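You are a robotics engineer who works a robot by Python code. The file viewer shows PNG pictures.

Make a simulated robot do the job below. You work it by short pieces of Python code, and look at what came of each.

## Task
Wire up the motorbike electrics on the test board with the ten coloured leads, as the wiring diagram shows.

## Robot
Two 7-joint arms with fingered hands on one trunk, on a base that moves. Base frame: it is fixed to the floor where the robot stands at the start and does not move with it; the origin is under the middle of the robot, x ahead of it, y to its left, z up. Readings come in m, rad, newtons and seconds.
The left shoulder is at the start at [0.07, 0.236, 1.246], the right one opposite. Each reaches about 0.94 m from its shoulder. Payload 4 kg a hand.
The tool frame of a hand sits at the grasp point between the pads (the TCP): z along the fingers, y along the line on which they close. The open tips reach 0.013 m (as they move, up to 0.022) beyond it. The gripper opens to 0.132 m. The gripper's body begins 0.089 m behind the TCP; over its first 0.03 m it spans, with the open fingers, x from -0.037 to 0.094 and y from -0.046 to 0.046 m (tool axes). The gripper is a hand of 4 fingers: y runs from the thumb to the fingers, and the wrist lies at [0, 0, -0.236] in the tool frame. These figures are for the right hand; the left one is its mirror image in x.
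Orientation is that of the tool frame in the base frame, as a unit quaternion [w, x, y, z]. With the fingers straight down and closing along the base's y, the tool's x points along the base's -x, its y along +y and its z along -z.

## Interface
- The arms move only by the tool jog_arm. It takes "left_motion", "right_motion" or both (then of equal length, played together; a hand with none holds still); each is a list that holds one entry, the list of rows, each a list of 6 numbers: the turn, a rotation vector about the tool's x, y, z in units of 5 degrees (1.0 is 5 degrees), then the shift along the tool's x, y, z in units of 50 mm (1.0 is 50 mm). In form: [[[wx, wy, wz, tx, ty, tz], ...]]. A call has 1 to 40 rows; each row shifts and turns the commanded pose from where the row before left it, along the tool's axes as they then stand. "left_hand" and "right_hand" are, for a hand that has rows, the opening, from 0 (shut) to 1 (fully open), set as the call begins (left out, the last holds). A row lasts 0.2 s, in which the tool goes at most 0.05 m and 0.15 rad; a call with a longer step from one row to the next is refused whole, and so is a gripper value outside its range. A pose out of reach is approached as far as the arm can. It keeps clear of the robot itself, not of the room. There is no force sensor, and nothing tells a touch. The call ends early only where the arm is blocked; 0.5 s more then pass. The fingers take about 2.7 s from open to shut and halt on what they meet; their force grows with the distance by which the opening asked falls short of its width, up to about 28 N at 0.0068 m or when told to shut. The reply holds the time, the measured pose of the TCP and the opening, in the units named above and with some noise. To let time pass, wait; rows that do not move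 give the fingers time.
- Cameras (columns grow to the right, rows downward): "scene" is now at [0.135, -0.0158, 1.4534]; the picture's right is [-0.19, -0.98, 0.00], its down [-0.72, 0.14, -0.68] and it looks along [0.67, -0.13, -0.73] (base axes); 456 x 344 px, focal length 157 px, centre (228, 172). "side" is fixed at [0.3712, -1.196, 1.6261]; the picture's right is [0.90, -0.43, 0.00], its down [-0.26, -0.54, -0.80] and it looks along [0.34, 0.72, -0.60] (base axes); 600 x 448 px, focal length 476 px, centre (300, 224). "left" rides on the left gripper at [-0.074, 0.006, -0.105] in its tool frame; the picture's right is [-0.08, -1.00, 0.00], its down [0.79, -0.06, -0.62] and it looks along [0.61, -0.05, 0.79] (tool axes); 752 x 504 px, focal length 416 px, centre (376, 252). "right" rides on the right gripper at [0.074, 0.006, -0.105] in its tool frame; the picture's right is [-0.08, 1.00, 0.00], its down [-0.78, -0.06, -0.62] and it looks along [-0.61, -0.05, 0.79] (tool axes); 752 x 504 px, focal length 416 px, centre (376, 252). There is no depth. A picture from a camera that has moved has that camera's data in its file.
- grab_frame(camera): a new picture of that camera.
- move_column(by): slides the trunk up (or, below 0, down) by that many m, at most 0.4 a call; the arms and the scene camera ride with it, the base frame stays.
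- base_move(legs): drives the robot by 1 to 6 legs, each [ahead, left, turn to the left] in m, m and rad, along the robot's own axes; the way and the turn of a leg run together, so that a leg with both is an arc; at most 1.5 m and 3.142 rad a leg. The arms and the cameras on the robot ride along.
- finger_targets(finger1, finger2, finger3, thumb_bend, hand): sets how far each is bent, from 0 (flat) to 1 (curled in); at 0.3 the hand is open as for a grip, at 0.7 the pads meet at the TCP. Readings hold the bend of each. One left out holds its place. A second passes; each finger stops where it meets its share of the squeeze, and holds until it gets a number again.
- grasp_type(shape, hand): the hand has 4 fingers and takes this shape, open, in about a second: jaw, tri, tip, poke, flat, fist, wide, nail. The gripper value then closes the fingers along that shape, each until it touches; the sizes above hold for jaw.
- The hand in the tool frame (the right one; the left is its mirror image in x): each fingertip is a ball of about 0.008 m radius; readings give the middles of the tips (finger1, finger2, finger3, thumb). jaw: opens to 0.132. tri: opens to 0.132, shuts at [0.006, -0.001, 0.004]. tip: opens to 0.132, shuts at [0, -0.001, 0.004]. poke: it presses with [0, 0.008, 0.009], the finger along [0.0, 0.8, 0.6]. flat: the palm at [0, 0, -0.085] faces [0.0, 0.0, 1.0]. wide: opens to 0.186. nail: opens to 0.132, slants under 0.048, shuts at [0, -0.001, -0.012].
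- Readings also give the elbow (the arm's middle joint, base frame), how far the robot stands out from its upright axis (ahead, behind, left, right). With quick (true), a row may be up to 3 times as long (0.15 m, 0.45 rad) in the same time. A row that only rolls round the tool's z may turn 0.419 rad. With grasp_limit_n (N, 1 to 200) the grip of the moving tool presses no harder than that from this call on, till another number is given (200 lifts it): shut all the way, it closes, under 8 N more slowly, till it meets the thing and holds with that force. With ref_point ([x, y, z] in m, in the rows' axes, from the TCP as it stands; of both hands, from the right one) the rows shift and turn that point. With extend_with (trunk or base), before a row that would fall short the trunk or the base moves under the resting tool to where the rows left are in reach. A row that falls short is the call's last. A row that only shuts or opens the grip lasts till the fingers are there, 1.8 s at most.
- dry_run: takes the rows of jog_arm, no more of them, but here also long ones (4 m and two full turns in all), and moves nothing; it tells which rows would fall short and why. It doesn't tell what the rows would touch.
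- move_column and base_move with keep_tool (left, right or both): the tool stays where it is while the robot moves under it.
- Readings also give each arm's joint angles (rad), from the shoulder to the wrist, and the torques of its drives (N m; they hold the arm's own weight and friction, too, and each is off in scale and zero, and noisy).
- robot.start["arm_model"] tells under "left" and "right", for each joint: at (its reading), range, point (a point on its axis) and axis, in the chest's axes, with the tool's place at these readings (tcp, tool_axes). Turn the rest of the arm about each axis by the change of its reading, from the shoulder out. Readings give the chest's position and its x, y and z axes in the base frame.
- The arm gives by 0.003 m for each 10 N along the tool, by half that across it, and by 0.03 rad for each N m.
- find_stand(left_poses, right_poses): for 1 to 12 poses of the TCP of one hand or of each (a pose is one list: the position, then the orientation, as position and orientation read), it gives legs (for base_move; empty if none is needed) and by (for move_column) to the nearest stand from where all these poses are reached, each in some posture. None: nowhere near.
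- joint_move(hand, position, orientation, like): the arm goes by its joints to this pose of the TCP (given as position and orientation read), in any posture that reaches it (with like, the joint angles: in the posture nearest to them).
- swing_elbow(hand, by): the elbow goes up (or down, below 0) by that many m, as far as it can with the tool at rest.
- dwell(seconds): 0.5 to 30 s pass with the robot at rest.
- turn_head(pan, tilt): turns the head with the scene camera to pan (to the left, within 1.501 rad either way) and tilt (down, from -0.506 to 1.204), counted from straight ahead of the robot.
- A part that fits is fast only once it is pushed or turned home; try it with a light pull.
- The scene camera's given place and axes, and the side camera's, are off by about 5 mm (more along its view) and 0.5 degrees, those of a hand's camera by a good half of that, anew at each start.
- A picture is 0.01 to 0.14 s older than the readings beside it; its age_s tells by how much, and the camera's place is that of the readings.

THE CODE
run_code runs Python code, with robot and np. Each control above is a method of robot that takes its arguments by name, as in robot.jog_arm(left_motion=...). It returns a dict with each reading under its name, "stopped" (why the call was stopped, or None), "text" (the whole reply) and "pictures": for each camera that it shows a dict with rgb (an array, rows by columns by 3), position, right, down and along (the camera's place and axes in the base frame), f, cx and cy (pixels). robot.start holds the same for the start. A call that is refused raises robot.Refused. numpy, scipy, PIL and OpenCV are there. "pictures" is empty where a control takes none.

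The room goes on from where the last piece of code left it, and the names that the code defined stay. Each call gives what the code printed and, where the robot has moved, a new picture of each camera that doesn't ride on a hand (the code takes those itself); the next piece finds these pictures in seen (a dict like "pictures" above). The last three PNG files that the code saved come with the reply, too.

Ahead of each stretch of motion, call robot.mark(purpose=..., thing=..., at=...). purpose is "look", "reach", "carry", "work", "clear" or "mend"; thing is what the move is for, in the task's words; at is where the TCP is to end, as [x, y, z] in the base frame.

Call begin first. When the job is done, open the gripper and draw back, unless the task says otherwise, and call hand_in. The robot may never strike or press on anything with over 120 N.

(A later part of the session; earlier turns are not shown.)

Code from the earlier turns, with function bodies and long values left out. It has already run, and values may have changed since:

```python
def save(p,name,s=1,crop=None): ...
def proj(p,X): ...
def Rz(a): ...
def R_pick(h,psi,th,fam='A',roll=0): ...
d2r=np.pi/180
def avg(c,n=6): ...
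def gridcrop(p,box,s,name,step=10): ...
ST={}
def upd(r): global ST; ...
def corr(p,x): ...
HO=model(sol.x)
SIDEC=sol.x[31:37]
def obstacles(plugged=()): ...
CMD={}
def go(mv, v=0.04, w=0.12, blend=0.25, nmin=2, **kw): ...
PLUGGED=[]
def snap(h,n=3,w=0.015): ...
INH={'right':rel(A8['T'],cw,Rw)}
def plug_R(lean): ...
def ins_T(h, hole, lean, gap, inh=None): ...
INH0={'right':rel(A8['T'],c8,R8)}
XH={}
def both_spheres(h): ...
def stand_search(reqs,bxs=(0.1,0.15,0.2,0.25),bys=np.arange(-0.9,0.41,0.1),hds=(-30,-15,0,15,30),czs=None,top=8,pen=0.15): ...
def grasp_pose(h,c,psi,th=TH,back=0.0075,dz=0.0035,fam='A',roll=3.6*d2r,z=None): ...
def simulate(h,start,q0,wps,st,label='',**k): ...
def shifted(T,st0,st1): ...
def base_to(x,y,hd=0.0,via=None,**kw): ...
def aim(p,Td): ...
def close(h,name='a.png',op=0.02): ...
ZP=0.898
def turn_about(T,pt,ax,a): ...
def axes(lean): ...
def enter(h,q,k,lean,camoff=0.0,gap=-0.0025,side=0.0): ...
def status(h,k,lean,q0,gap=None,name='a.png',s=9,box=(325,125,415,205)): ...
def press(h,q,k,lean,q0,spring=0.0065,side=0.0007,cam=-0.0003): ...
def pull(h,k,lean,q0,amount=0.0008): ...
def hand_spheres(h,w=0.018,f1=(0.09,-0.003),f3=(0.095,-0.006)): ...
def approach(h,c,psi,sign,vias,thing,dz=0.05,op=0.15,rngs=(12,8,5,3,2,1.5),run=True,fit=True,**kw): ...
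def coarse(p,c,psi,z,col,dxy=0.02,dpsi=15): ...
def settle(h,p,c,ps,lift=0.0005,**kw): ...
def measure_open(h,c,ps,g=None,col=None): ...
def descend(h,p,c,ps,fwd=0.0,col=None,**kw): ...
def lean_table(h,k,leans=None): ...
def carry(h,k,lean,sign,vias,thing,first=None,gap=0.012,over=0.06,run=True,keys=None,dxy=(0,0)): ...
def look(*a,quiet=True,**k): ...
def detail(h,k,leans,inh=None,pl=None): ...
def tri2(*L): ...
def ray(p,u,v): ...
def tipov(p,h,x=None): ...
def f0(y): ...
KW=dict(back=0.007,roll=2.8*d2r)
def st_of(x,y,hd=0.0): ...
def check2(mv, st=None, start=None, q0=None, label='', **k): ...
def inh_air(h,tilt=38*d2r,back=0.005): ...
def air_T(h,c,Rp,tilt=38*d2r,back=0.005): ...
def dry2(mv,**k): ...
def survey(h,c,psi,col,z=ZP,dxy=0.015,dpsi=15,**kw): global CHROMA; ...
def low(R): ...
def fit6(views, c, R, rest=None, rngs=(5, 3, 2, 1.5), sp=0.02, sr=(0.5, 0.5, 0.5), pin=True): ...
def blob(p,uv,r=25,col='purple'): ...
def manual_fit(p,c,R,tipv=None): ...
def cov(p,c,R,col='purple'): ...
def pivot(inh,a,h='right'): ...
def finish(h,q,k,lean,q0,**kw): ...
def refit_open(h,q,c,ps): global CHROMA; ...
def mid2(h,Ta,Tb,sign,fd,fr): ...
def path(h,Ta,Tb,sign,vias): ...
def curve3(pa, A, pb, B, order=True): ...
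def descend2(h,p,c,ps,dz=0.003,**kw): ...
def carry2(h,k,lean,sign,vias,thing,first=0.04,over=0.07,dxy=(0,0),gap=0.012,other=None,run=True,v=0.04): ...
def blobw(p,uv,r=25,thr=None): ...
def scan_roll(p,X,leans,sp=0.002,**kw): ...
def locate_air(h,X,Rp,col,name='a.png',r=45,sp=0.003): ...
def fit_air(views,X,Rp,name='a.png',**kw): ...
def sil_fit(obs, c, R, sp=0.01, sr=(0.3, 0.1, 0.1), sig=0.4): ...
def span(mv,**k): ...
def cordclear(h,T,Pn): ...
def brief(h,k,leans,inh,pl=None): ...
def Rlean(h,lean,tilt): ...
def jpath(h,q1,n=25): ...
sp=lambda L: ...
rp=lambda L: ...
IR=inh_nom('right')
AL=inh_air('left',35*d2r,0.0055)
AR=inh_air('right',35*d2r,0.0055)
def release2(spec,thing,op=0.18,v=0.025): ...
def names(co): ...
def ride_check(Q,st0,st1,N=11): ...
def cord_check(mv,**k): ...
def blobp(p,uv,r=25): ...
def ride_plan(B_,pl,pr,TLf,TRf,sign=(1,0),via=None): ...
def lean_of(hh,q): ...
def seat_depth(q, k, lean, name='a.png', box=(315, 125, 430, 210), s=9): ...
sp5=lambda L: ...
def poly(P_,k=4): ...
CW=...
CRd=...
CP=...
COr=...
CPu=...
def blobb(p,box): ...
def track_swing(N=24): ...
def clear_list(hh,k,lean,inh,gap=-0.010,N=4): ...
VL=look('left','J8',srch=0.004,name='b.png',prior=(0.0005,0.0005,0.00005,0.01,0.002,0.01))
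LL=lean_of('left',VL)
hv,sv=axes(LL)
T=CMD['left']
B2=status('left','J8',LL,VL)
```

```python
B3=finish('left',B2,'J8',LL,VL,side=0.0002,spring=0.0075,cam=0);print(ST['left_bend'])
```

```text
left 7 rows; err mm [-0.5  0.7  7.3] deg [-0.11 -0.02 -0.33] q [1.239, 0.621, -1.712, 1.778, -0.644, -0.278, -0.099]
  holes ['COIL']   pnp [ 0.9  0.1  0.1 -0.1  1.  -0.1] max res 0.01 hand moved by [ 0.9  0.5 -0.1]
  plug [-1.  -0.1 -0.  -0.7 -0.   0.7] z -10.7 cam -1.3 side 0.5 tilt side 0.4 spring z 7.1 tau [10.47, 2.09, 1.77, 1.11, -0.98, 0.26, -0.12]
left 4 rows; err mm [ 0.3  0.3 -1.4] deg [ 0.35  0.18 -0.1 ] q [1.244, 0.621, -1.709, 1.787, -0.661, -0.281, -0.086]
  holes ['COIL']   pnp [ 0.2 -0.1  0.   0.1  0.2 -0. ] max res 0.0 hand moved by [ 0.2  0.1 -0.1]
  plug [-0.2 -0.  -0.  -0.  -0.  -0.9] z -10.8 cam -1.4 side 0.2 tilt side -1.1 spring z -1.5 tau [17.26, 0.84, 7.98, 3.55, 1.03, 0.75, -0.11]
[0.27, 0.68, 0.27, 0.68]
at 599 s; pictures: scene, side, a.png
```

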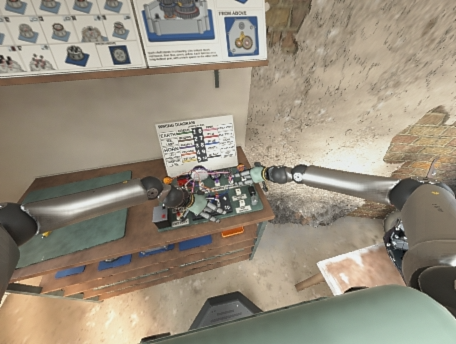

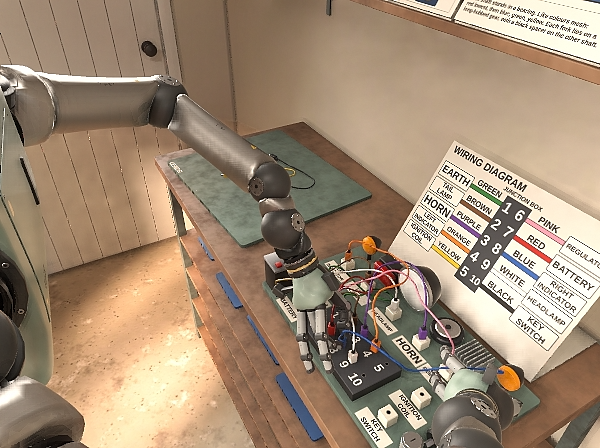

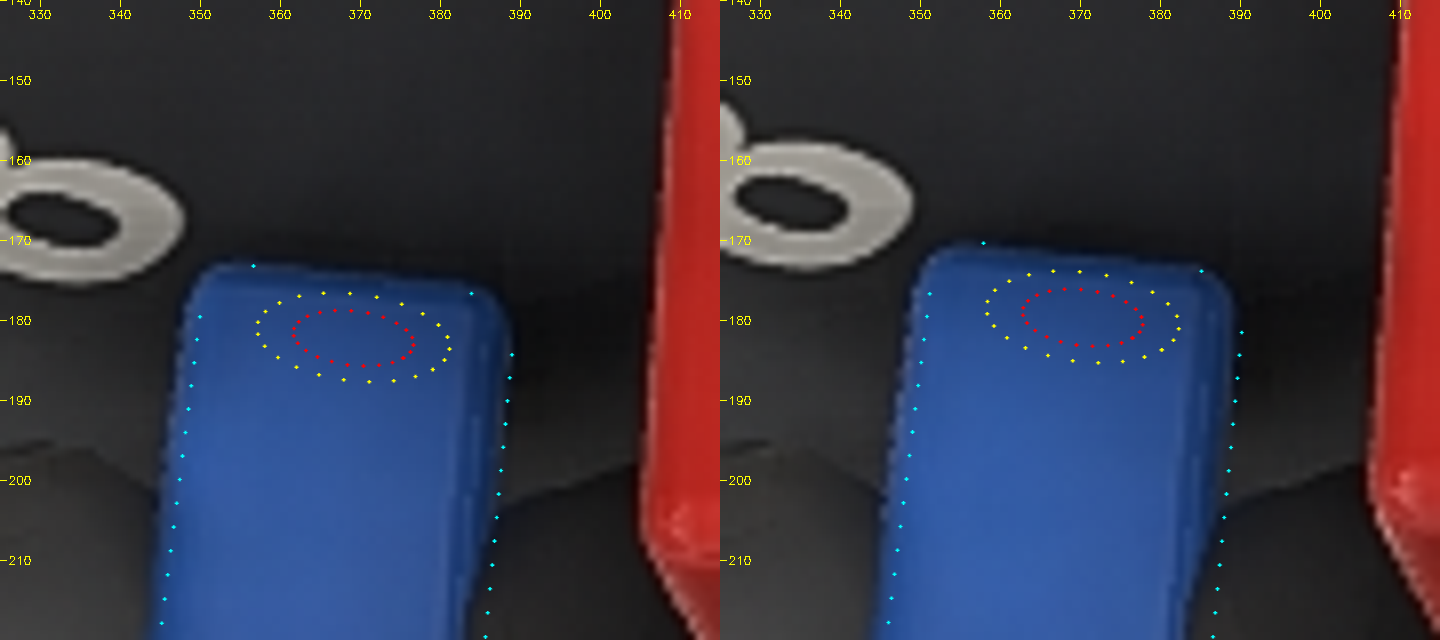

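```python
PLUGGED.append('J8');CHROMA=False
VR=look('right','RIND',srch=0.005,name='b.png');LR=lean_of('right',VR);print(LR/d2r%360)
clear_list('right','RIND',round(LR/d2r%360),INH['right'])
robot.mark(purpose='work',thing='blue plug into the right indicator socket',at=[float(x) for x in ins_T('right',HO['RIND'],LR,-0.01)[0]])
B2=enter('right',VR,'RIND',LR,camoff=0.0,gap=-0.0028);print(ST['right_bend']);save(B2,'c.png',1.5)
```

```text
holes
['RIND']
  pnp [-0.1  0.1  0.  -0.1 -0.1 -0. ] max res 0.0 hand moved by [ 0.1 -0.1  0.1]
  plug [-0.1 -0.8 -0.   0.8 -0.   2.5] 0.22 tip-hole [ 0.3 -0.1 16.8] toward cam -0.2 side 0.2 tilt [ 1.  -2.2]
207.519667863838
208 [(5, 'sCOIL', [23, 73, -5]), (7, 'coil', [23, 51, -47]), (14, 'key', [80, 16, -113]), (17, 'board', [23, 78, 4])]
right 5 rows; err mm [0.2 0.9 2. ] deg [-0.12 -0.46  0.25] q [1.009, 0.944, -1.545, 1.593, -0.157, -0.197, -0.211]
  holes []
  plug [-0.3 -0.6 -0.   0.2 -0.   2.8] z -1.0 cam -0.7 side 0.1 tilt side 0.6 spring z 1.5 tau [15.41, 3.97, 7.69, 2.14, 0.89, 0.19, -0.03]
[0.27, 0.68, 0.27, 0.67]
at 600 s; pictures: scene, side, b.png, a.png, c.png
```

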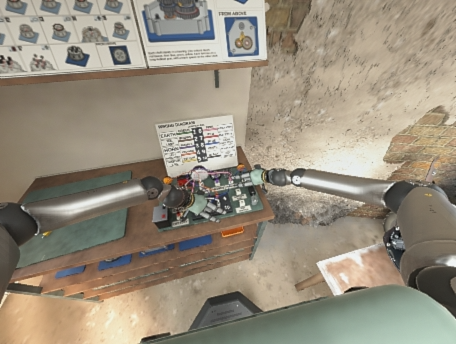

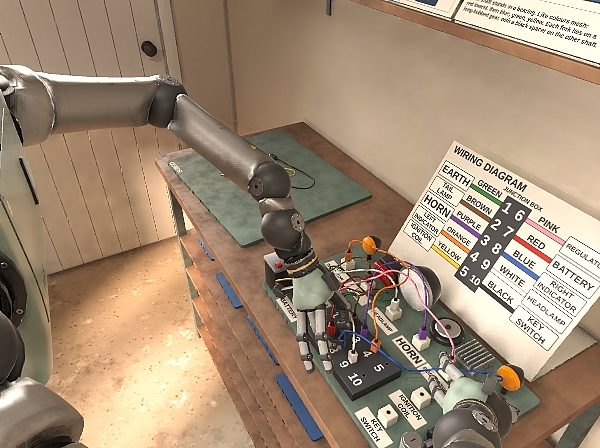

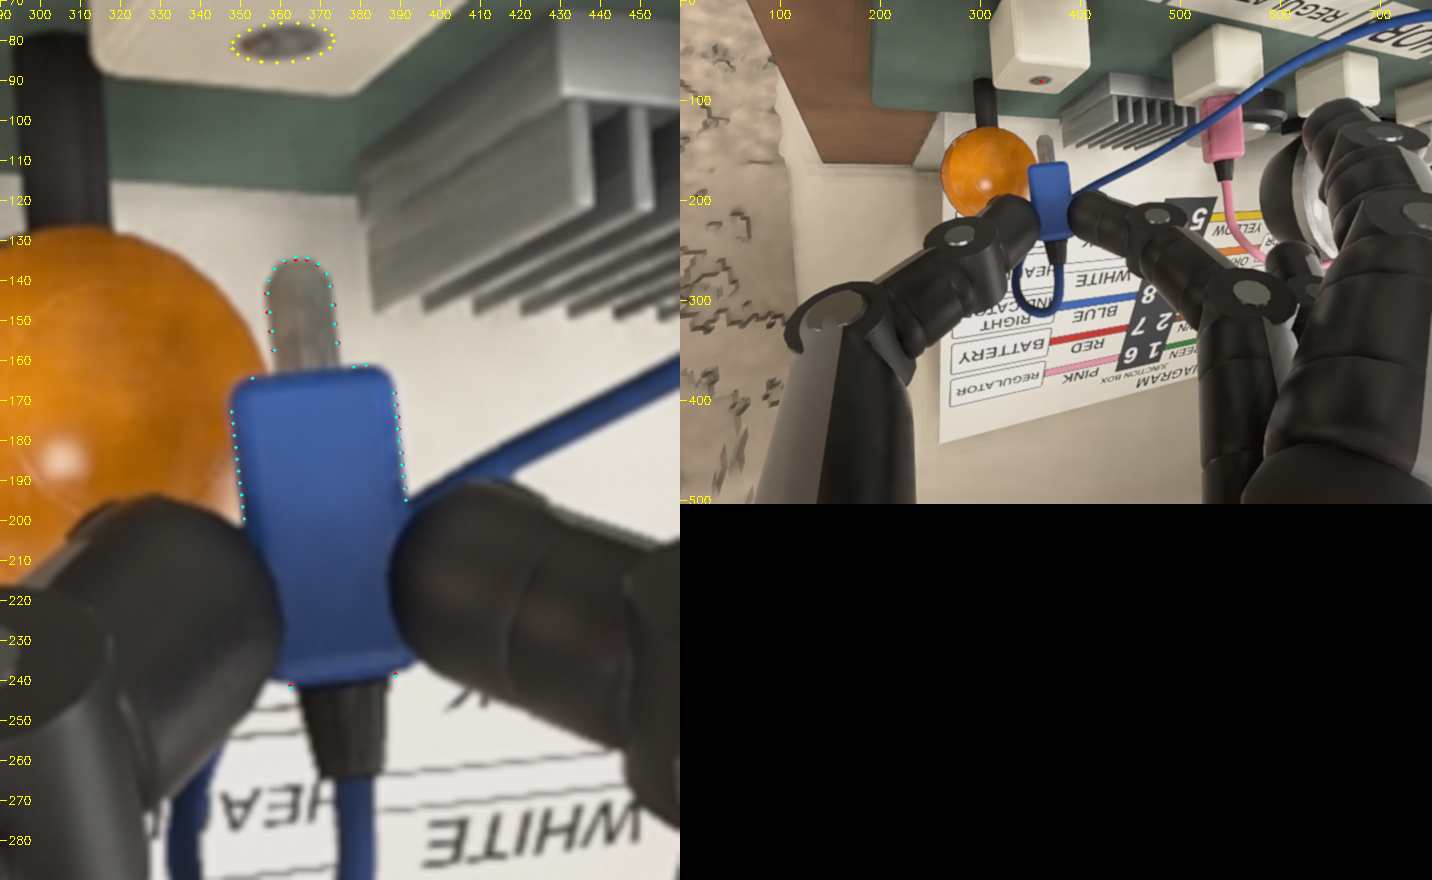

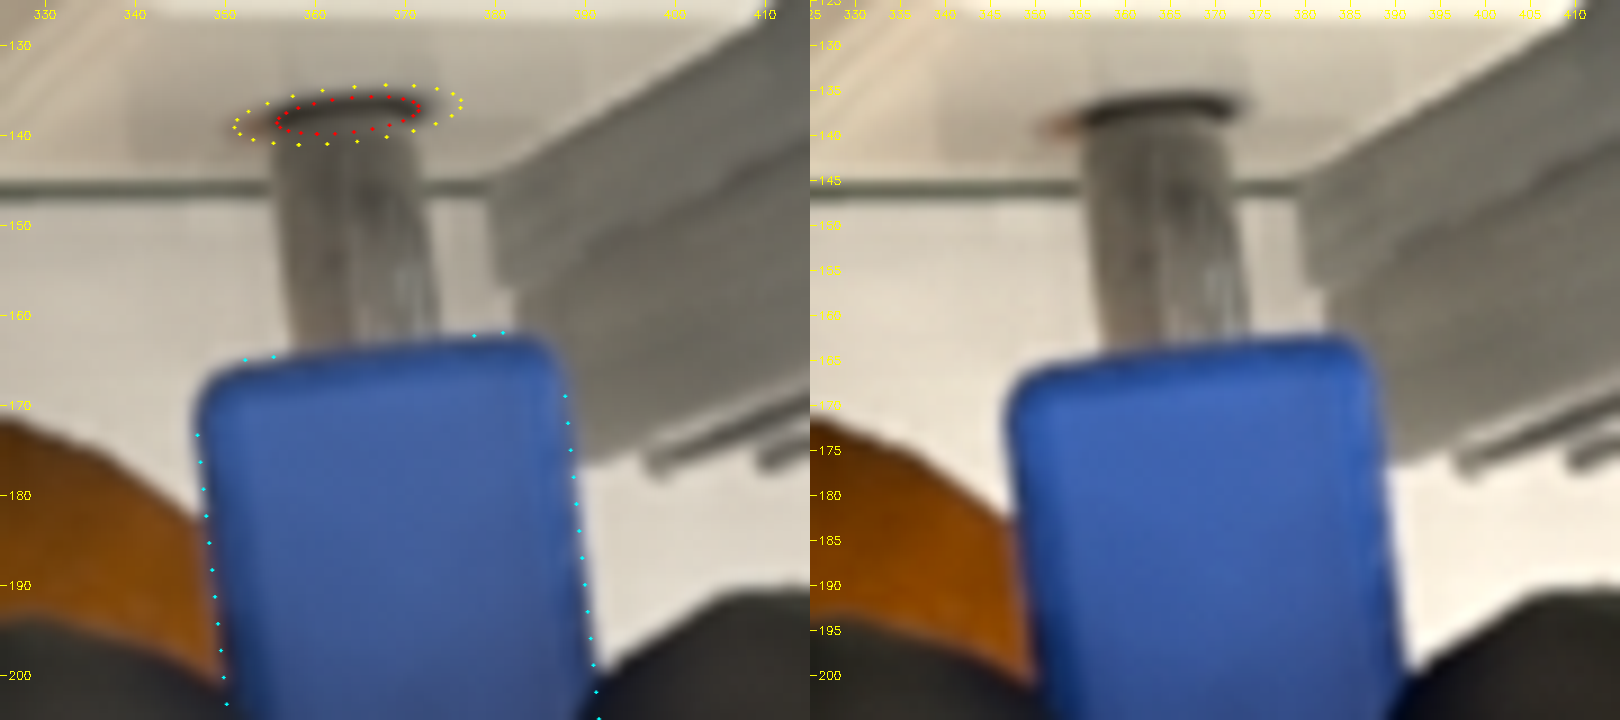

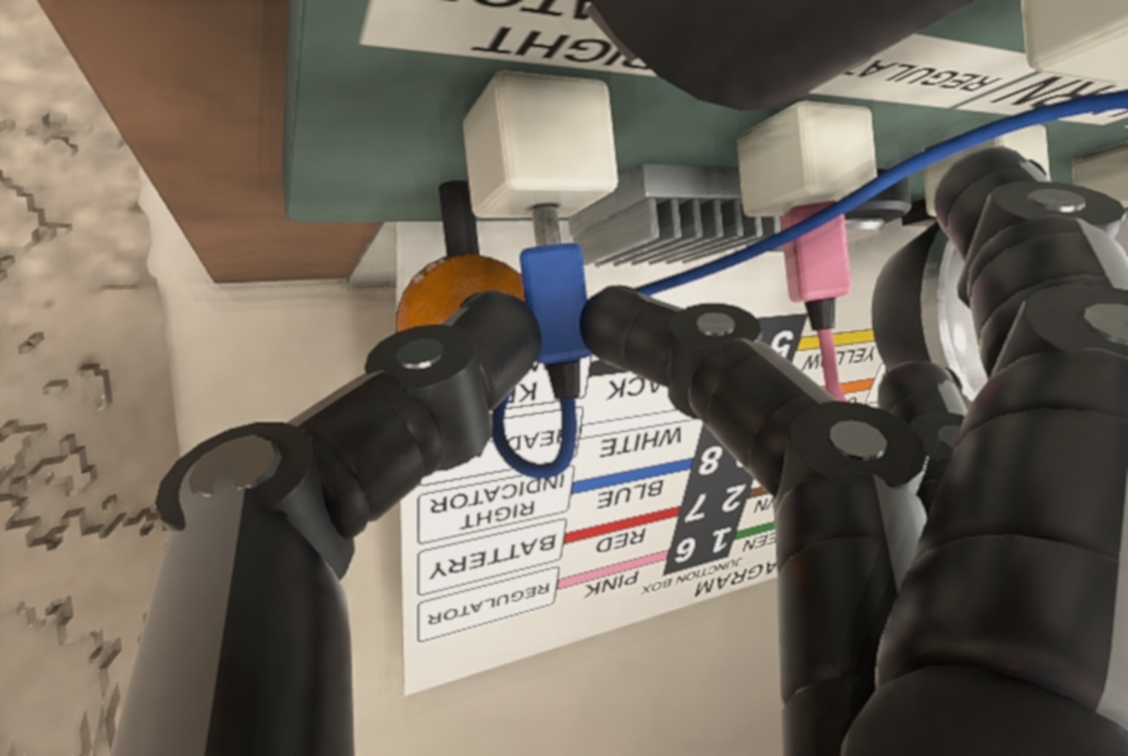

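```python
hv,sv=axes(LR);T=CMD['right']
go({'right':[(T[0]+0.0008*hv+[0,0,-0.0005],T[1]),(T[0]+0.0009*hv+[0,0,-0.0025],T[1])]},v=0.002)
B2=status('right','RIND',LR,VR);print(ST['right_bend'])
```

```text
right 2 rows; err mm [-0.7  0.4  3.3] deg [-0.06 -0.28  0.29] q [1.004, 0.946, -1.545, 1.593, -0.152, -0.195, -0.215]
  holes []
  plug [-0.5 -0.7 -0.  -0.  -0.   2.8] z -2.1 cam 1.4 side -0.1 tilt side 0.6 spring z 2.7 tau [14.66, 4.8, 7.3, 2.04, 0.84, 0.16, -0.03]
[0.27, 0.68, 0.27, 0.67]
at 601 s; pictures: scene, side, a.png
```

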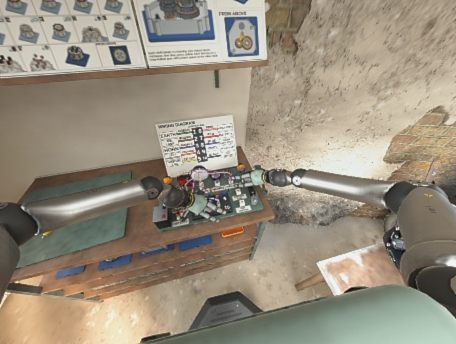

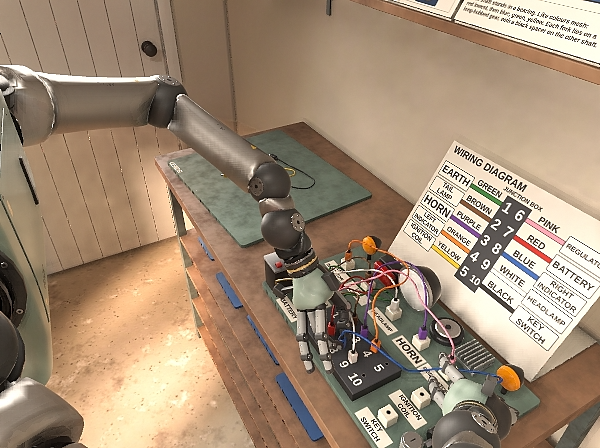

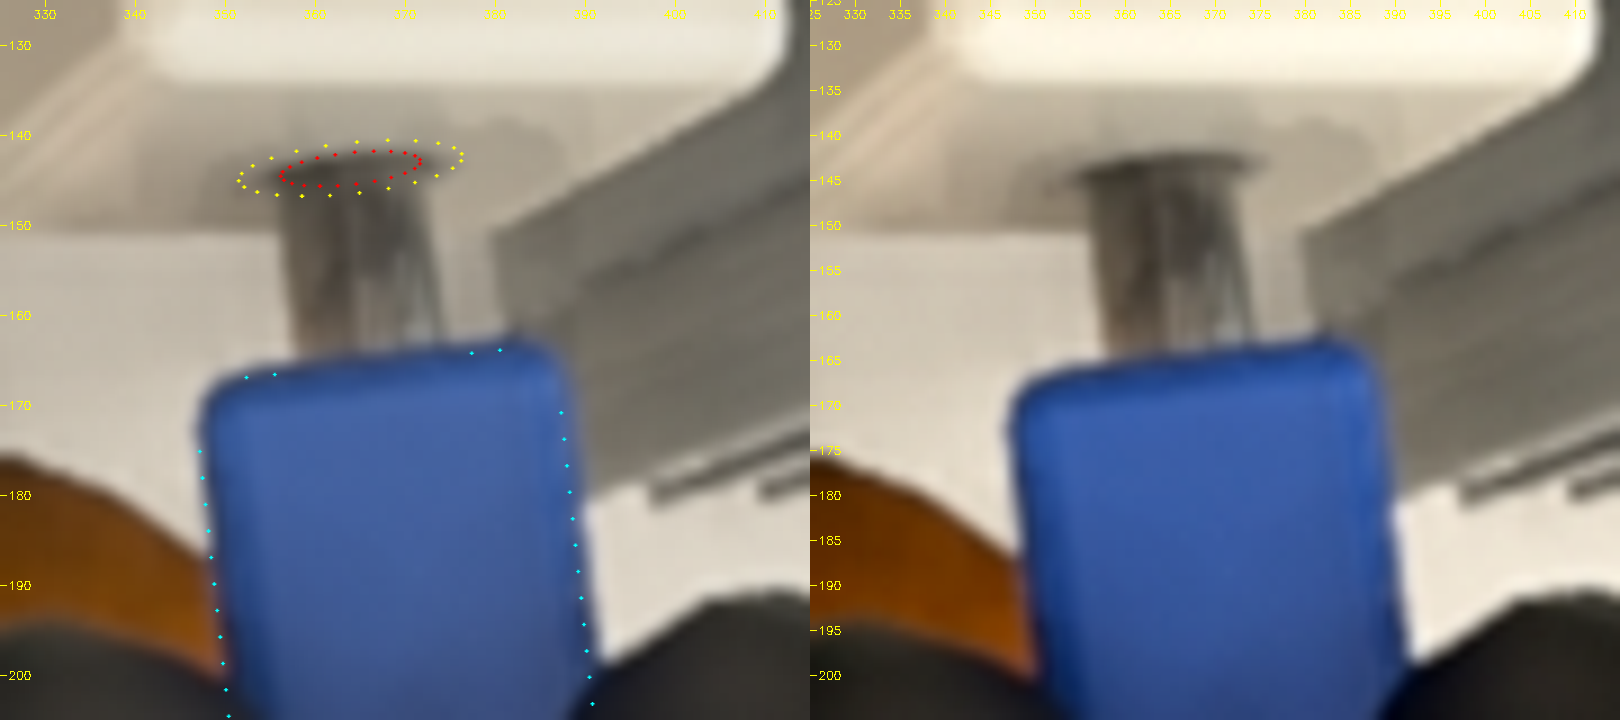

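```python
B3=finish('right',B2,'RIND',LR,VR,side=0.0002,spring=0.0085,cam=0.0002);print(ST['right_bend'],ST['right_opening'])
```

```text
right 7 rows; err mm [1.9 1.7 9.2] deg [ 0.34 -0.6   0.19] q [0.986, 0.93, -1.545, 1.56, -0.131, -0.176, -0.223]
  holes []
  plug [-1.4 -1.  -0.  -0.  -0.   2.1] z -10.1 cam -1.4 side -0.6 tilt side -0.4 spring z 8.7 tau [8.94, 2.48, 2.68, 0.12, -1.2, -0.23, -0.06]
right 4 rows; err mm [ 0.1  1.5 -1.5] deg [-0.1   0.24  0.1 ] q [0.993, 0.937, -1.539, 1.578, -0.154, -0.19, -0.215]
  holes []
  plug [-0.4 -0.8 -0.   0.  -0.   2.6] z -10.7 cam 0.6 side -0.8 tilt side 0.1 spring z -2.0 tau [17.56, 4.12, 9.42, 3.34, 1.57, 0.49, 0.04]
[0.27, 0.68, 0.27, 0.67] 0.0089
at 604 s; pictures: scene, side, a.png
```

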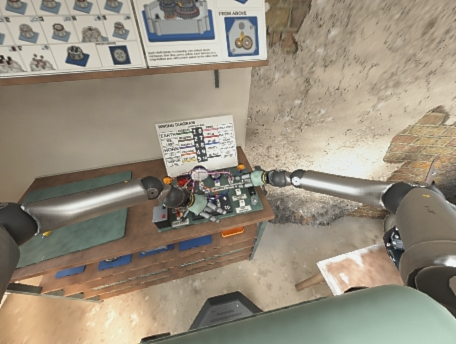

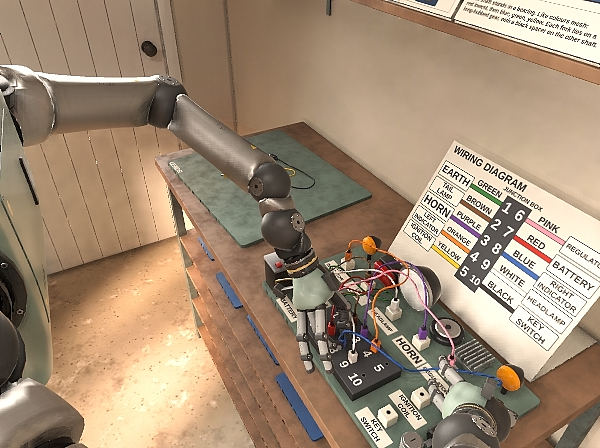

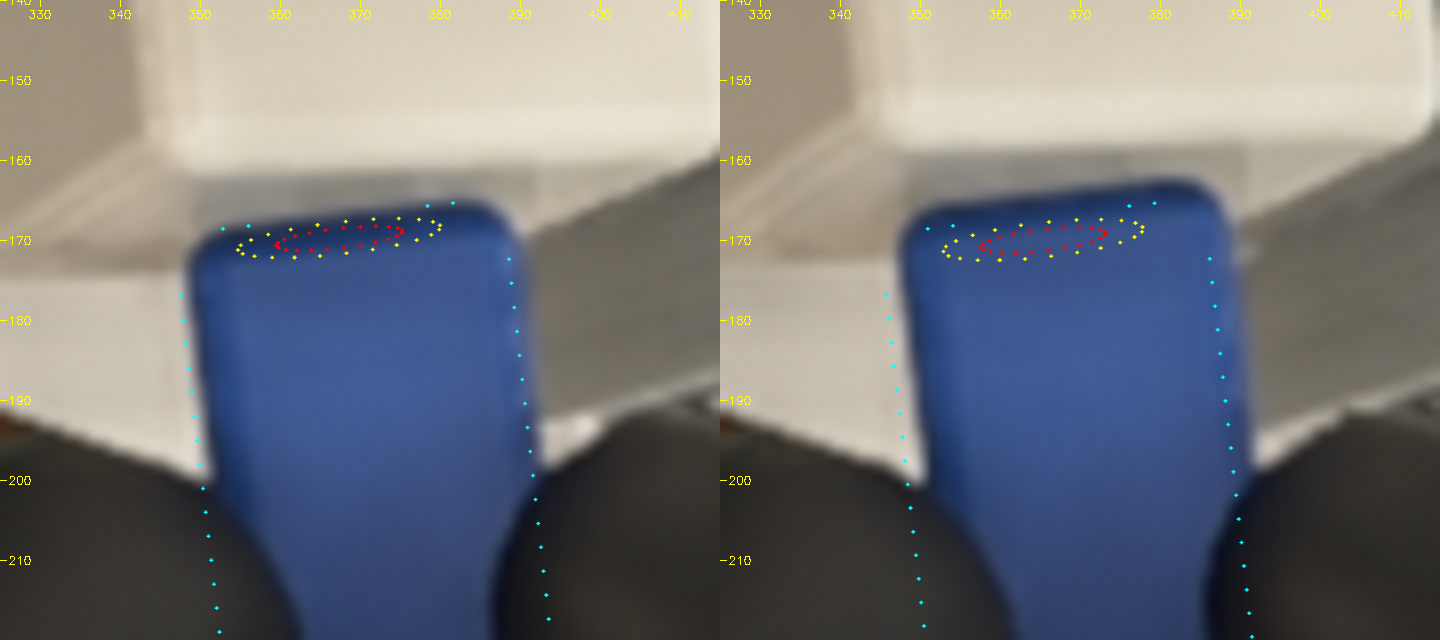

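```python
PLUGGED.append('RIND')
hl,_=axes(LL);hr,_=axes(LR);Ta=CMD['left'];Tb=CMD['right']
mv={'left':[(Ta[0]+0.003*hl+[0,0,0.025],Ta[1]),(Ta[0]+0.03*hl+[-0.015,0,0.10],Ta[1])],'right':[(Tb[0]+0.006*hr+[0,0,0.022],Tb[1]),(Tb[0]+0.045*hr+[0,0,0.09],Tb[1])]}
check2(mv,v=0.01)
robot.mark(purpose='clear',thing='blue lead',at=[float(x) for x in mv['left'][-1][0]])
upd(robot.jog_arm(left_motion=[[[0.]*6]],right_motion=[[[0.]*6]],left_hand=0.17,right_hand=0.17))
go(mv,v=0.022)
pL=snap('left');pR=snap('right');save(pL,'a.png',1.6);save(pR,'b.png',1.6)
S_=corr(avg('side',10),SIDEC);gridcrop(S_,(290,230,530,448),5,'c.png',10);SB=S_
```

```text
left 13 rows err 0.0000 margin 0.47 room 0.002 pJ8 @1 end 0.071 rJ7 q [ 1.41  0.75 -1.64  2.04 -0.84 -0.25  0.12]
 right 13 rows err 0.0000 margin 0.65 room 0.003 pRIND @1 end 0.077 rRIND q [ 1.03  1.15 -1.43  1.87 -0.31 -0.25 -0.13]
   arm-arm 0.140 @0 end 0.174
left 7 rows; err mm [-0.9  0.7  0.3] deg [ 0.26  0.19 -0.28] q [1.398, 0.764, -1.62, 2.054, -0.853, -0.251, 0.115]
right 7 rows; err mm [2.  2.7 0.8] deg [0.07 0.02 0.14] q [1.072, 1.147, -1.466, 1.868, -0.305, -0.253, -0.12]
at 607 s; pictures: scene, side, a.png, b.png, c.png
```

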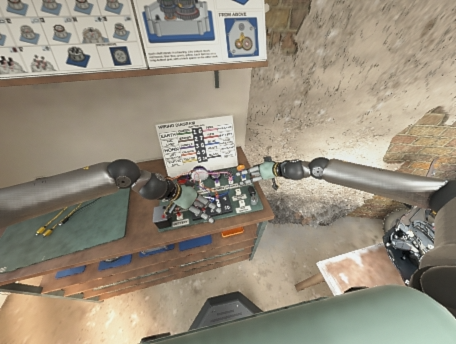

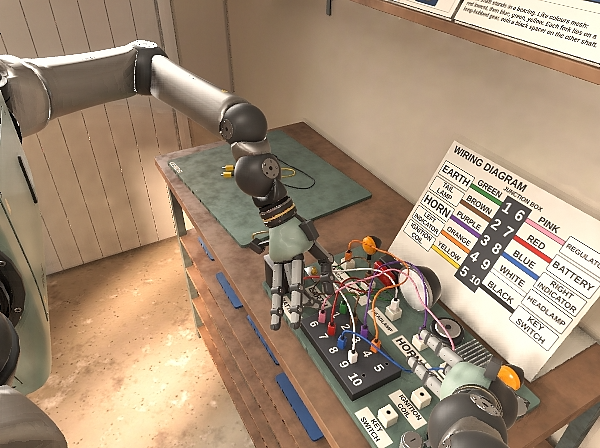

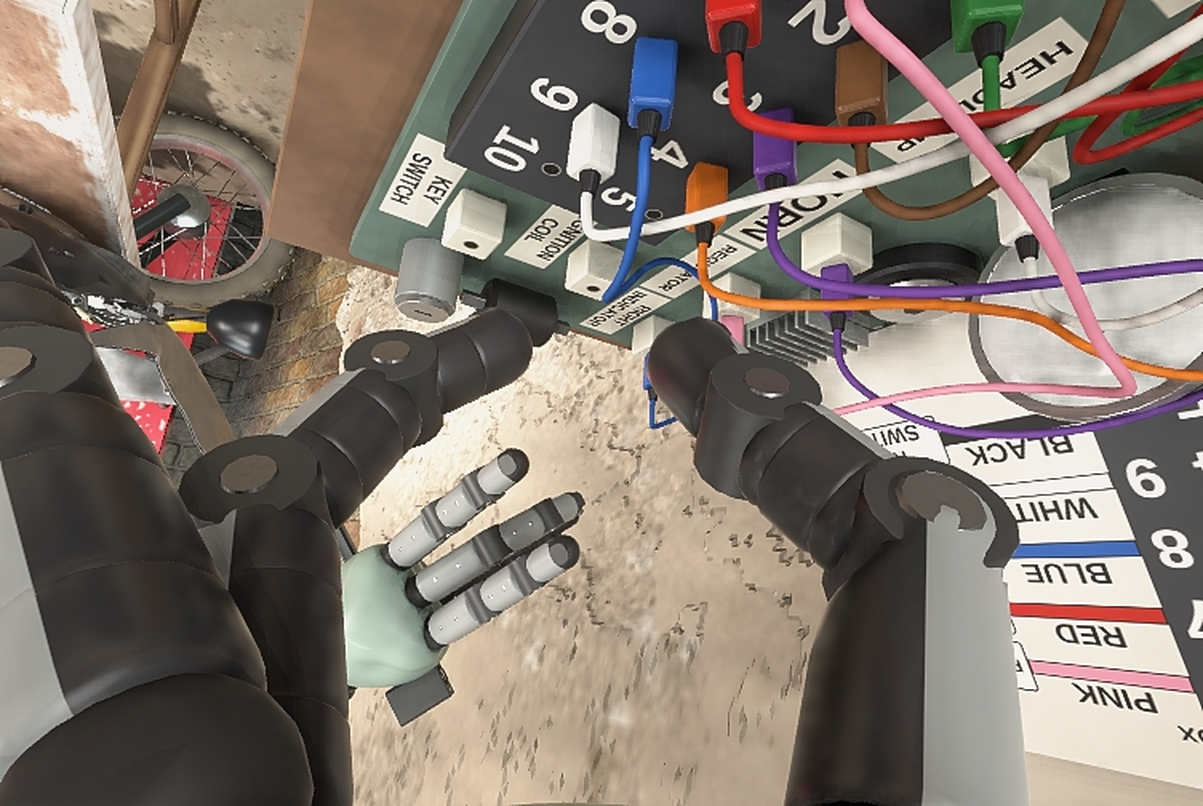

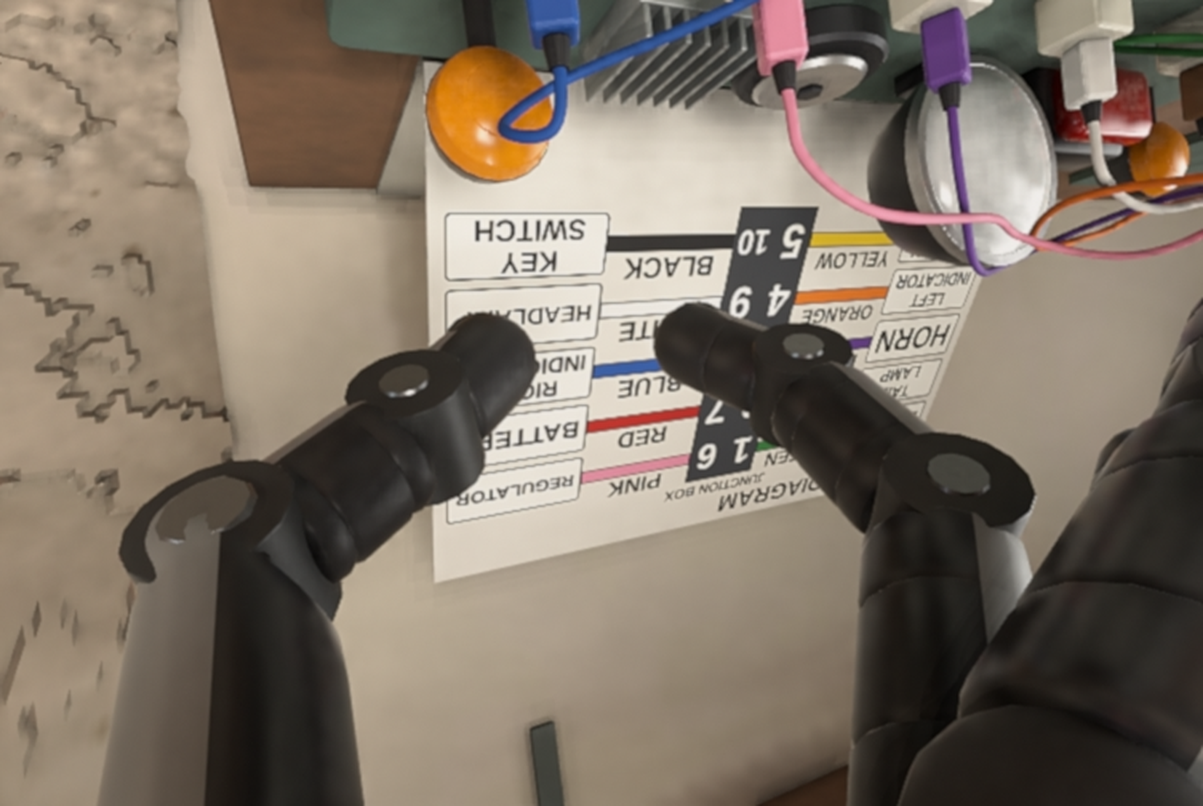

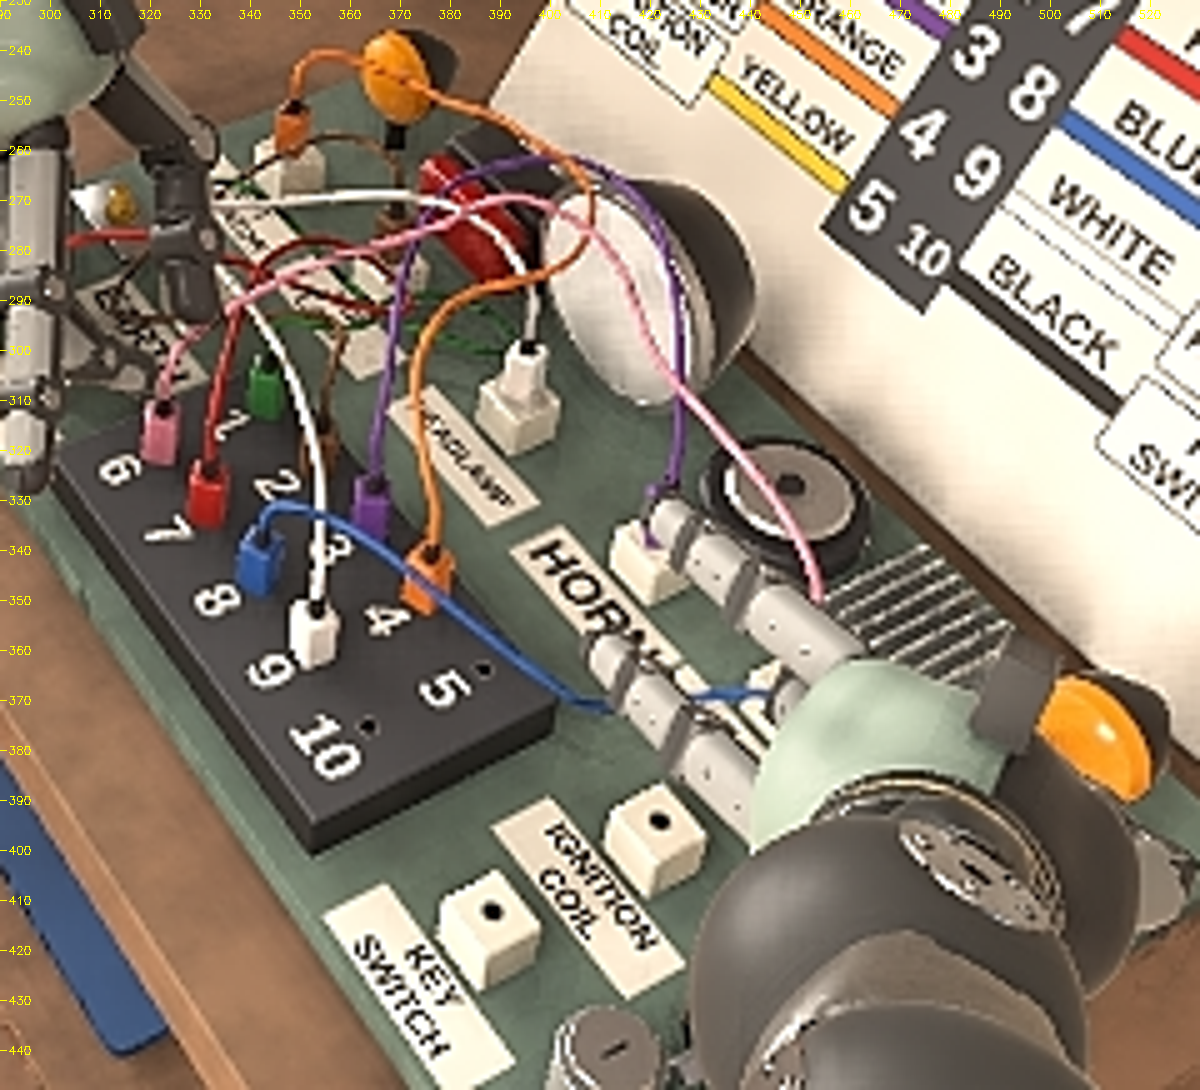

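```python
sp6=lambda L:[(290+u/5,230+v/5) for u,v in L]
Bl=curve3(pL,rp([(648,132),(643,180),(635,235),(622,275),(608,298),(622,287),(640,272),(660,264),(682,264),(700,277),(712,300)]),S_,sp6([(262,530),(275,508),(320,515),(400,565),(480,640),(560,695),(600,707),(700,697),(770,697)]))
for k in('J8','J5','COIL','J10','J9'):print(k,np.round(proj(pL,HO[k])*1.6),np.round((proj(S_,HO[k])-[290,230])*5))
for nm,hh,k,ls,inh in(('Rair','right','J5',range(230,321,10),AR),('Lair','left','J5',range(120,201,10),AL),('Rair','right','COIL',range(200,301,10),AR),('Lair','left','COIL',range(80,171,10),AL)):
    print(nm);detail(hh,k,ls,inh)
```

```text
(405.0, 82.5) [[0.684, -0.709, 0.949]] 0.1
(401.875, 112.5) [[0.686, -0.712, 0.962], [0.686, -0.712, 0.962]] 0.0
(396.875, 146.875) [[0.695, -0.727, 0.969], [0.695, -0.727, 0.969]] 0.1
(388.75, 171.875) [[0.711, -0.756, 0.966], [0.711, -0.756, 0.966], [0.712, -0.759, 0.964], [0.733, -0.79, 0.944]] 0.0
(380.0, 186.25) [[0.74, -0.811, 0.945]] 0.0
(388.75, 179.375) [[0.746, -0.81, 0.937]] 0.2
(400.0, 170.0) [[0.754, -0.807, 0.928]] 0.0
(412.5, 165.0) [[0.766, -0.808, 0.918], [0.766, -0.808, 0.918]] 0.4
(426.25, 165.0) [[0.781, -0.81, 0.912]] 0.5
(437.5, 173.125) [[0.798, -0.815, 0.911]] 0.5
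(445.0, 187.5) [[0.815, -0.824, 0.915]] 0.2
J8 [662.  53.] [270. 586.]
J5 [658. 216.] [497. 674.]
COIL [597. 290.] [673. 824.]
J10 [556. 170.] [382. 731.]
J9 [602. 119.] [325. 656.]
Rair
r J5 230 (np.float64(-0.004), 'jbox') {'J8': -3} later: {}
r J5 240 (np.float64(-0.004), 'jbox') {'J8': 1, 'J9': 3} later: {'J10': 0}
r J5 250 (np.float64(-0.004), 'jbox') {'J9': 3} later: {'J10': 0}
r J5 260 (np.float64(-0.004), 'jbox') {} later: {'J10': 0}
r J5 270 (np.float64(-0.004), 'jbox') {} later: {}
r J5 280 (np.float64(-0.0009), 'jbox') {} later: {}
r J5 290 (np.float64(0.0086), 'jbox') {} later: {}
r J5 300 (np.float64(0.0059), 'sKEY') {} later: {'KEY': -5}
r J5 310 (np.float64(-0.0026), 'sKEY') {} later: {'KEY': -10}
r J5 320 (np.float64(-0.003), 'sKEY') {} later: {'KEY': -1}
Lair
l J5 120 (np.float64(-0.004), 'jbox') {} later: {'J10': 0}
l J5 130 (np.float64(0.0021), 'jbox') {'J4': 2} later: {'J10': 1}
l J5 140 (np.float64(0.0086), 'jbox') {'J4': 0} later: {'KEY': 0}
l J5 150 (np.float64(0.0033), 'sKEY') {'J4': -5} later: {}
l J5 160 (np.float64(-0.0038), 'sKEY') {'J4': -7} later: {'KEY': -5}
l J5 170 (np.float64(-0.0007), 'sKEY') {'J4': -7} later: {'KEY': -9}
l J5 180 (np.float64(0.0086), 'jbox') {'J4': -6} later: {'COIL': -8, 'KEY': -1}
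l J5 190 (np.float64(0.0051), 'sCOIL') {'J4': -4} later: {'COIL': -1}
l J5 200 (np.float64(-0.004), 'sCOIL') {'J4': 0} later: {'COIL': -4}
Rair
r COIL 200 (np.float64(-0.004), 'jbox') {} later: {'J5': -2, 'J10': -7}
r COIL 210 (np.float64(-0.004), 'jbox') {} later: {'J5': -5, 'J10': -10}
r COIL 220 (np.float64(-0.0021), 'jbox') {} later: {}
r COIL 230 (np.float64(0.0082), 'jbox') {} later: {'KEY': -3, 'J10': 0}
r COIL 240 (np.float64(0.0055), 'sKEY') {} later: {'KEY': -9}
r COIL 250 (np.float64(-0.0038), 'sKEY') {} later: {'KEY': -10}
r COIL 260 (np.float64(-0.004), 'sKEY') {} later: {'KEY': -7}
r COIL 270 (np.float64(-0.0033), 'sKEY') {} later: {'KEY': 0}
r COIL 280 (np.float64(-0.0037), 'key') {} later: {'KEY': -3}
r COIL 290 (np.float64(-0.0086), 'key') {} later: {'KEY': -1}
r COIL 300 (np.float64(-0.0159), 'key') {} later: {}
Lair
l COIL 80 (np.float64(0.0087), 'jbox') {} later: {'KEY': -3}
l COIL 90 (np.float64(0.0039), 'sKEY') {} later: {'KEY': 0}
l COIL 100 (np.float64(-0.004), 'sKEY') {} later: {'KEY': -3}
l COIL 110 (np.float64(-0.004), 'sKEY') {} later: {'KEY': -7}
l COIL 120 (np.float64(-0.0008), 'sKEY') {} later: {'KEY': -10}
l COIL 130 (np.float64(0.0026), 'key') {} later: {'KEY': -5}
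l COIL 140 (np.float64(-0.0078), 'key') {} later: {'KEY': 0}
l COIL 150 (np.float64(-0.0136), 'key') {} later: {}
l COIL 160 (np.float64(-0.0086), 'key') {} later: {}
l COIL 170 (np.float64(-0.0118), 'coil') {} later: {}
at 607 s; pictures: none, as the robot has not moved
```

```python
CB=poly([(0.688,-0.711,0.95),(0.690,-0.714,0.962),(0.699,-0.729,0.969),(0.715,-0.758,0.966),(0.73,-0.785,0.957),(0.744,-0.813,0.945),(0.758,-0.809,0.928),(0.77,-0.81,0.918),(0.80,-0.817,0.911),(0.82,-0.826,0.915),(0.85,-0.89,0.94),(0.85,-0.92,0.97),(0.844,-0.907,0.95)])
CORD=np.r_[CW,CRd,CP,COr,CPu,CB];CORDS=dict(w=CW,r=CRd,p=CP,o=COr,u=CPu,b=CB)
def clear2(hh,k,lean,inh,extra=(),N=3):
    T=ins_T(hh,HO[k],lean*d2r,-0.010,inh);S=both_spheres(hh);X_=np.c_[S[:,:3]@T[1].T+T[0],S[:,3]];O=obstacles(PLUGGED+list(extra));o=[]
    for n_,(c_,hs,Rb) in O.items():
        if n_ in('s'+k,):continue
        q_=np.abs((X_[:,:3]-c_)@Rb)-hs;d=np.linalg.norm(np.maximum(q_,0),axis=1)+np.minimum(q_.max(1),0)-X_[:,3];i=d.argmin()
        part='cam' if S[i,2]<-0.1 else 'idle' if abs(S[i,0])>0.02 else 'thumb' if S[i,1]<0 else 'f2';o.append((round(d[i]*1000),n_,part))
    cd={n_:round(((np.linalg.norm(X_[:,None,:3]-C_[None],axis=2)-X_[:,3:4]).min()-0.002)*1000) for n_,C_ in CORDS.items()}
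    print(' ',hh[0],k,lean,sorted(o)[:N],{a:b for a,b in cd.items() if b<3})
IRp=pivot(IR,14*d2r);AL30=inh_air('left',30*d2r,0.006)
for nm,inh in(('pick',IR),('pivoted',IRp)):
    print(nm)
    for l in(270,280,290,300,310,320,330):clear2('right','J5',l,inh)
    for l in(215,225,235,245):clear2('right','COIL',l,inh)
print('left 30')
for l in(75,82,90,125,135):clear2('left','COIL',l,AL30,['J5'])
for l in(125,130,135,140,145,185):clear2('left','J5',l,AL30,['COIL'])
```

```text
pick
  r J5 270 [(-2, 'jbox', 'idle'), (20, 'board', 'idle'), (21, 'pJ9', 'idle')] {}
  r J5 280 [(6, 'jbox', 'idle'), (20, 'board', 'idle'), (20, 'sKEY', 'idle')] {}
  r J5 290 [(7, 'jbox', 'thumb'), (11, 'sKEY', 'idle'), (20, 'board', 'idle')] {}
  r J5 300 [(2, 'sKEY', 'idle'), (7, 'jbox', 'thumb'), (10, 'rRIND', 'cam')] {'b': 1}
  r J5 310 [(-2, 'sKEY', 'idle'), (7, 'jbox', 'thumb'), (10, 'rRIND', 'cam')] {'b': -3}
  r J5 320 [(2, 'sKEY', 'idle'), (7, 'jbox', 'thumb'), (11, 'pJ4', 'thumb')] {'b': -7}
  r J5 330 [(7, 'jbox', 'thumb'), (8, 'pJ4', 'thumb'), (11, 'coil', 'idle')] {'p': 0, 'b': -8}
  r COIL 215 [(-1, 'jbox', 'idle'), (5, 'coil', 'thumb'), (20, 'board', 'idle')] {'b': -2}
  r COIL 225 [(7, 'coil', 'thumb'), (8, 'jbox', 'idle'), (14, 'sKEY', 'idle')] {}
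  r COIL 235 [(6, 'sKEY', 'idle'), (9, 'coil', 'thumb'), (20, 'board', 'idle')] {}
  r COIL 245 [(-2, 'sKEY', 'idle'), (10, 'coil', 'thumb'), (20, 'board', 'idle')] {}
pivoted
  r J5 270 [(-13, 'coil', 'cam'), (-6, 'jbox', 'idle'), (7, 'key', 'cam')] {}
  r J5 280 [(-13, 'coil', 'cam'), (1, 'jbox', 'idle'), (14, 'sKEY', 'idle')] {}
  r J5 290 [(-11, 'coil', 'cam'), (7, 'jbox', 'thumb'), (8, 'sKEY', 'idle')] {}
  r J5 300 [(-5, 'pRIND', 'cam'), (0, 'rRIND', 'cam'), (2, 'sKEY', 'idle')] {'b': 1}
  r J5 310 [(-9, 'pRIND', 'cam'), (-6, 'sKEY', 'idle'), (-3, 'rRIND', 'cam')] {'p': -3, 'b': -9}
  r J5 320 [(-2, 'sKEY', 'idle'), (4, 'pRIND', 'cam'), (5, 'reg', 'cam')] {'p': -15, 'b': -10}
  r J5 330 [(1, 'reg', 'cam'), (7, 'jbox', 'thumb'), (7, 'sCOIL', 'idle')] {'p': -14, 'b': -10}
  r COIL 215 [(-6, 'jbox', 'idle'), (2, 'coil', 'thumb'), (13, 'key', 'cam')] {'b': 0}
  r COIL 225 [(3, 'coil', 'thumb'), (4, 'jbox', 'idle'), (9, 'sKEY', 'idle')] {}
  r COIL 235 [(3, 'coil', 'thumb'), (3, 'sKEY', 'idle'), (13, 'key', 'idle')] {}
  r COIL 245 [(-2, 'sKEY', 'idle'), (5, 'coil', 'thumb'), (8, 'key', 'idle')] {}
left 30
  l COIL 75 [(5, 'jbox', 'idle'), (17, 'rJ5', 'idle'), (20, 'board', 'idle')] {}
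  l COIL 82 [(13, 'jbox', 'idle'), (16, 'sKEY', 'idle'), (20, 'board', 'idle')] {}
  l COIL 90 [(6, 'sKEY', 'idle'), (20, 'board', 'idle'), (21, 'jbox', 'idle')] {}
  l COIL 125 [(3, 'key', 'idle'), (5, 'sKEY', 'idle'), (13, 'coil', 'idle')] {}
  l COIL 135 [(-3, 'key', 'idle'), (6, 'coil', 'idle'), (15, 'sKEY', 'idle')] {}
  l J5 125 [(-1, 'jbox', 'idle'), (7, 'pJ4', 'thumb'), (8, 'rJ4', 'thumb')] {}
  l J5 130 [(3, 'jbox', 'idle'), (5, 'pJ4', 'thumb'), (5, 'rJ4', 'thumb')] {}
  l J5 135 [(2, 'rJ4', 'thumb'), (3, 'pJ4', 'thumb'), (8, 'jbox', 'idle')] {'o': 1}
  l J5 140 [(0, 'rJ4', 'thumb'), (1, 'pJ4', 'thumb'), (9, 'jbox', 'f2')] {'o': -3}
  l J5 145 [(-3, 'rJ4', 'thumb'), (-1, 'pJ4', 'thumb'), (9, 'jbox', 'f2')] {'o': -6}
  l J5 185 [(-7, 'rCOIL', 'idle'), (-5, 'pJ4', 'thumb'), (-3, 'pCOIL', 'idle')] {'o': -1, 'b': -7}
at 607 s; pictures: none, as the robot has not moved
```

```python
SC=avg('scene',8)
cY=np.array([0.716,0.041,ZP]);psY=155*d2r;gY=grasp_pose('right',cY,psY,**KW)
HR=(np.array([0.70,0.03,1.41]),R_pick('right',100*d2r,85*d2r)@Rz(-105*d2r))
CL=air_T('left',[0.73,0.0,1.03],plug_R(160*d2r),32*d2r,0.0055)
stand_search([('right',gY),('right',HR),('left',CL)],bxs=(0.1,0.14,0.18),bys=np.arange(-0.55,-0.09,0.05),hds=(20,30,40,50),top=10,pen=0.1)
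print(ST['robot x, y, heading'],[ (k,v) for k,v in ST.items() if 'out' in k or 'stand' in k])
```

```text
[ 0.17 -0.2  40.    1.37] [0.39 0.4  0.44] [ 1.3  0.4 -2.2  0.7 -0.7  1.2  1.7] [ 0.7  1.1 -0.1  2.1 -0.8  0.3  1.2]
[ 0.18 -0.3  50.    1.37] [0.44 0.41 0.35] [ 1.3  0.4 -2.1  0.6 -0.6  1.2  1.9] [ 0.7  1.  -0.1  2.1 -0.8  0.1  1.2]
[ 0.17 -0.15 40.    1.37] [0.46 0.35 0.34] [ 1.3  0.5 -2.1  0.8 -0.9  1.1  1.6] [ 0.4  1.1  0.2  2.2 -0.8  0.4  1.2]
[ 0.18 -0.35 50.    1.37] [0.3  0.5  0.39] [ 1.2  0.3 -2.3  0.4 -0.2  1.4  2.3] [ 0.8  0.9 -0.3  2.  -0.9  0.   1.2]
[ 0.18 -0.25 40.    1.37] [0.3  0.46 0.53] [ 1.3  0.3 -2.3  0.5 -0.5  1.3  2. ] [ 0.8  0.9 -0.3  2.  -0.9  0.2  1.2]
[ 0.18 -0.25 50.    1.37] [0.56 0.34 0.28] [ 1.3  0.6 -2.   0.8 -0.8  1.1  1.7] [ 0.4  1.1  0.2  2.2 -0.8  0.2  1.3]
[ 0.17 -0.1  30.    1.37] [0.26 0.45 0.43] [ 1.4  0.3 -2.3  0.7 -0.7  1.3  1.6] [ 0.7  1.1 -0.2  2.1 -0.8  0.5  1.2]
[ 0.13 -0.15 40.    1.37] [0.24 0.49 0.24] [ 1.3  0.4 -2.3  0.6 -0.6  1.4  1.8] [ 0.5  1.2  0.   2.  -0.8  0.5  1.2]
[ 0.17 -0.1  40.    1.37] [0.48 0.34 0.23] [ 1.3  0.7 -2.1  0.9 -0.9  1.1  1.5] [ 0.1  1.2  0.5  2.2 -0.8  0.5  1.2]
[ 0.17 -0.15 30.    1.37] [0.22 0.48 0.55] [ 1.3  0.2 -2.3  0.6 -0.5  1.4  1.9] [ 0.8  1.  -0.3  2.  -0.9  0.4  1.2]
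[0.1496, -0.7078, 0.007] [("left joints allow a turn about the tool's z of", [3.316, -2.967]), ("right joints allow a turn about the tool's z of", [3.316, -2.967]), ('stands out', [0.675, 0.288, 0.52, 0.613])]
at 607 s; pictures: none, as the robot has not moved
```

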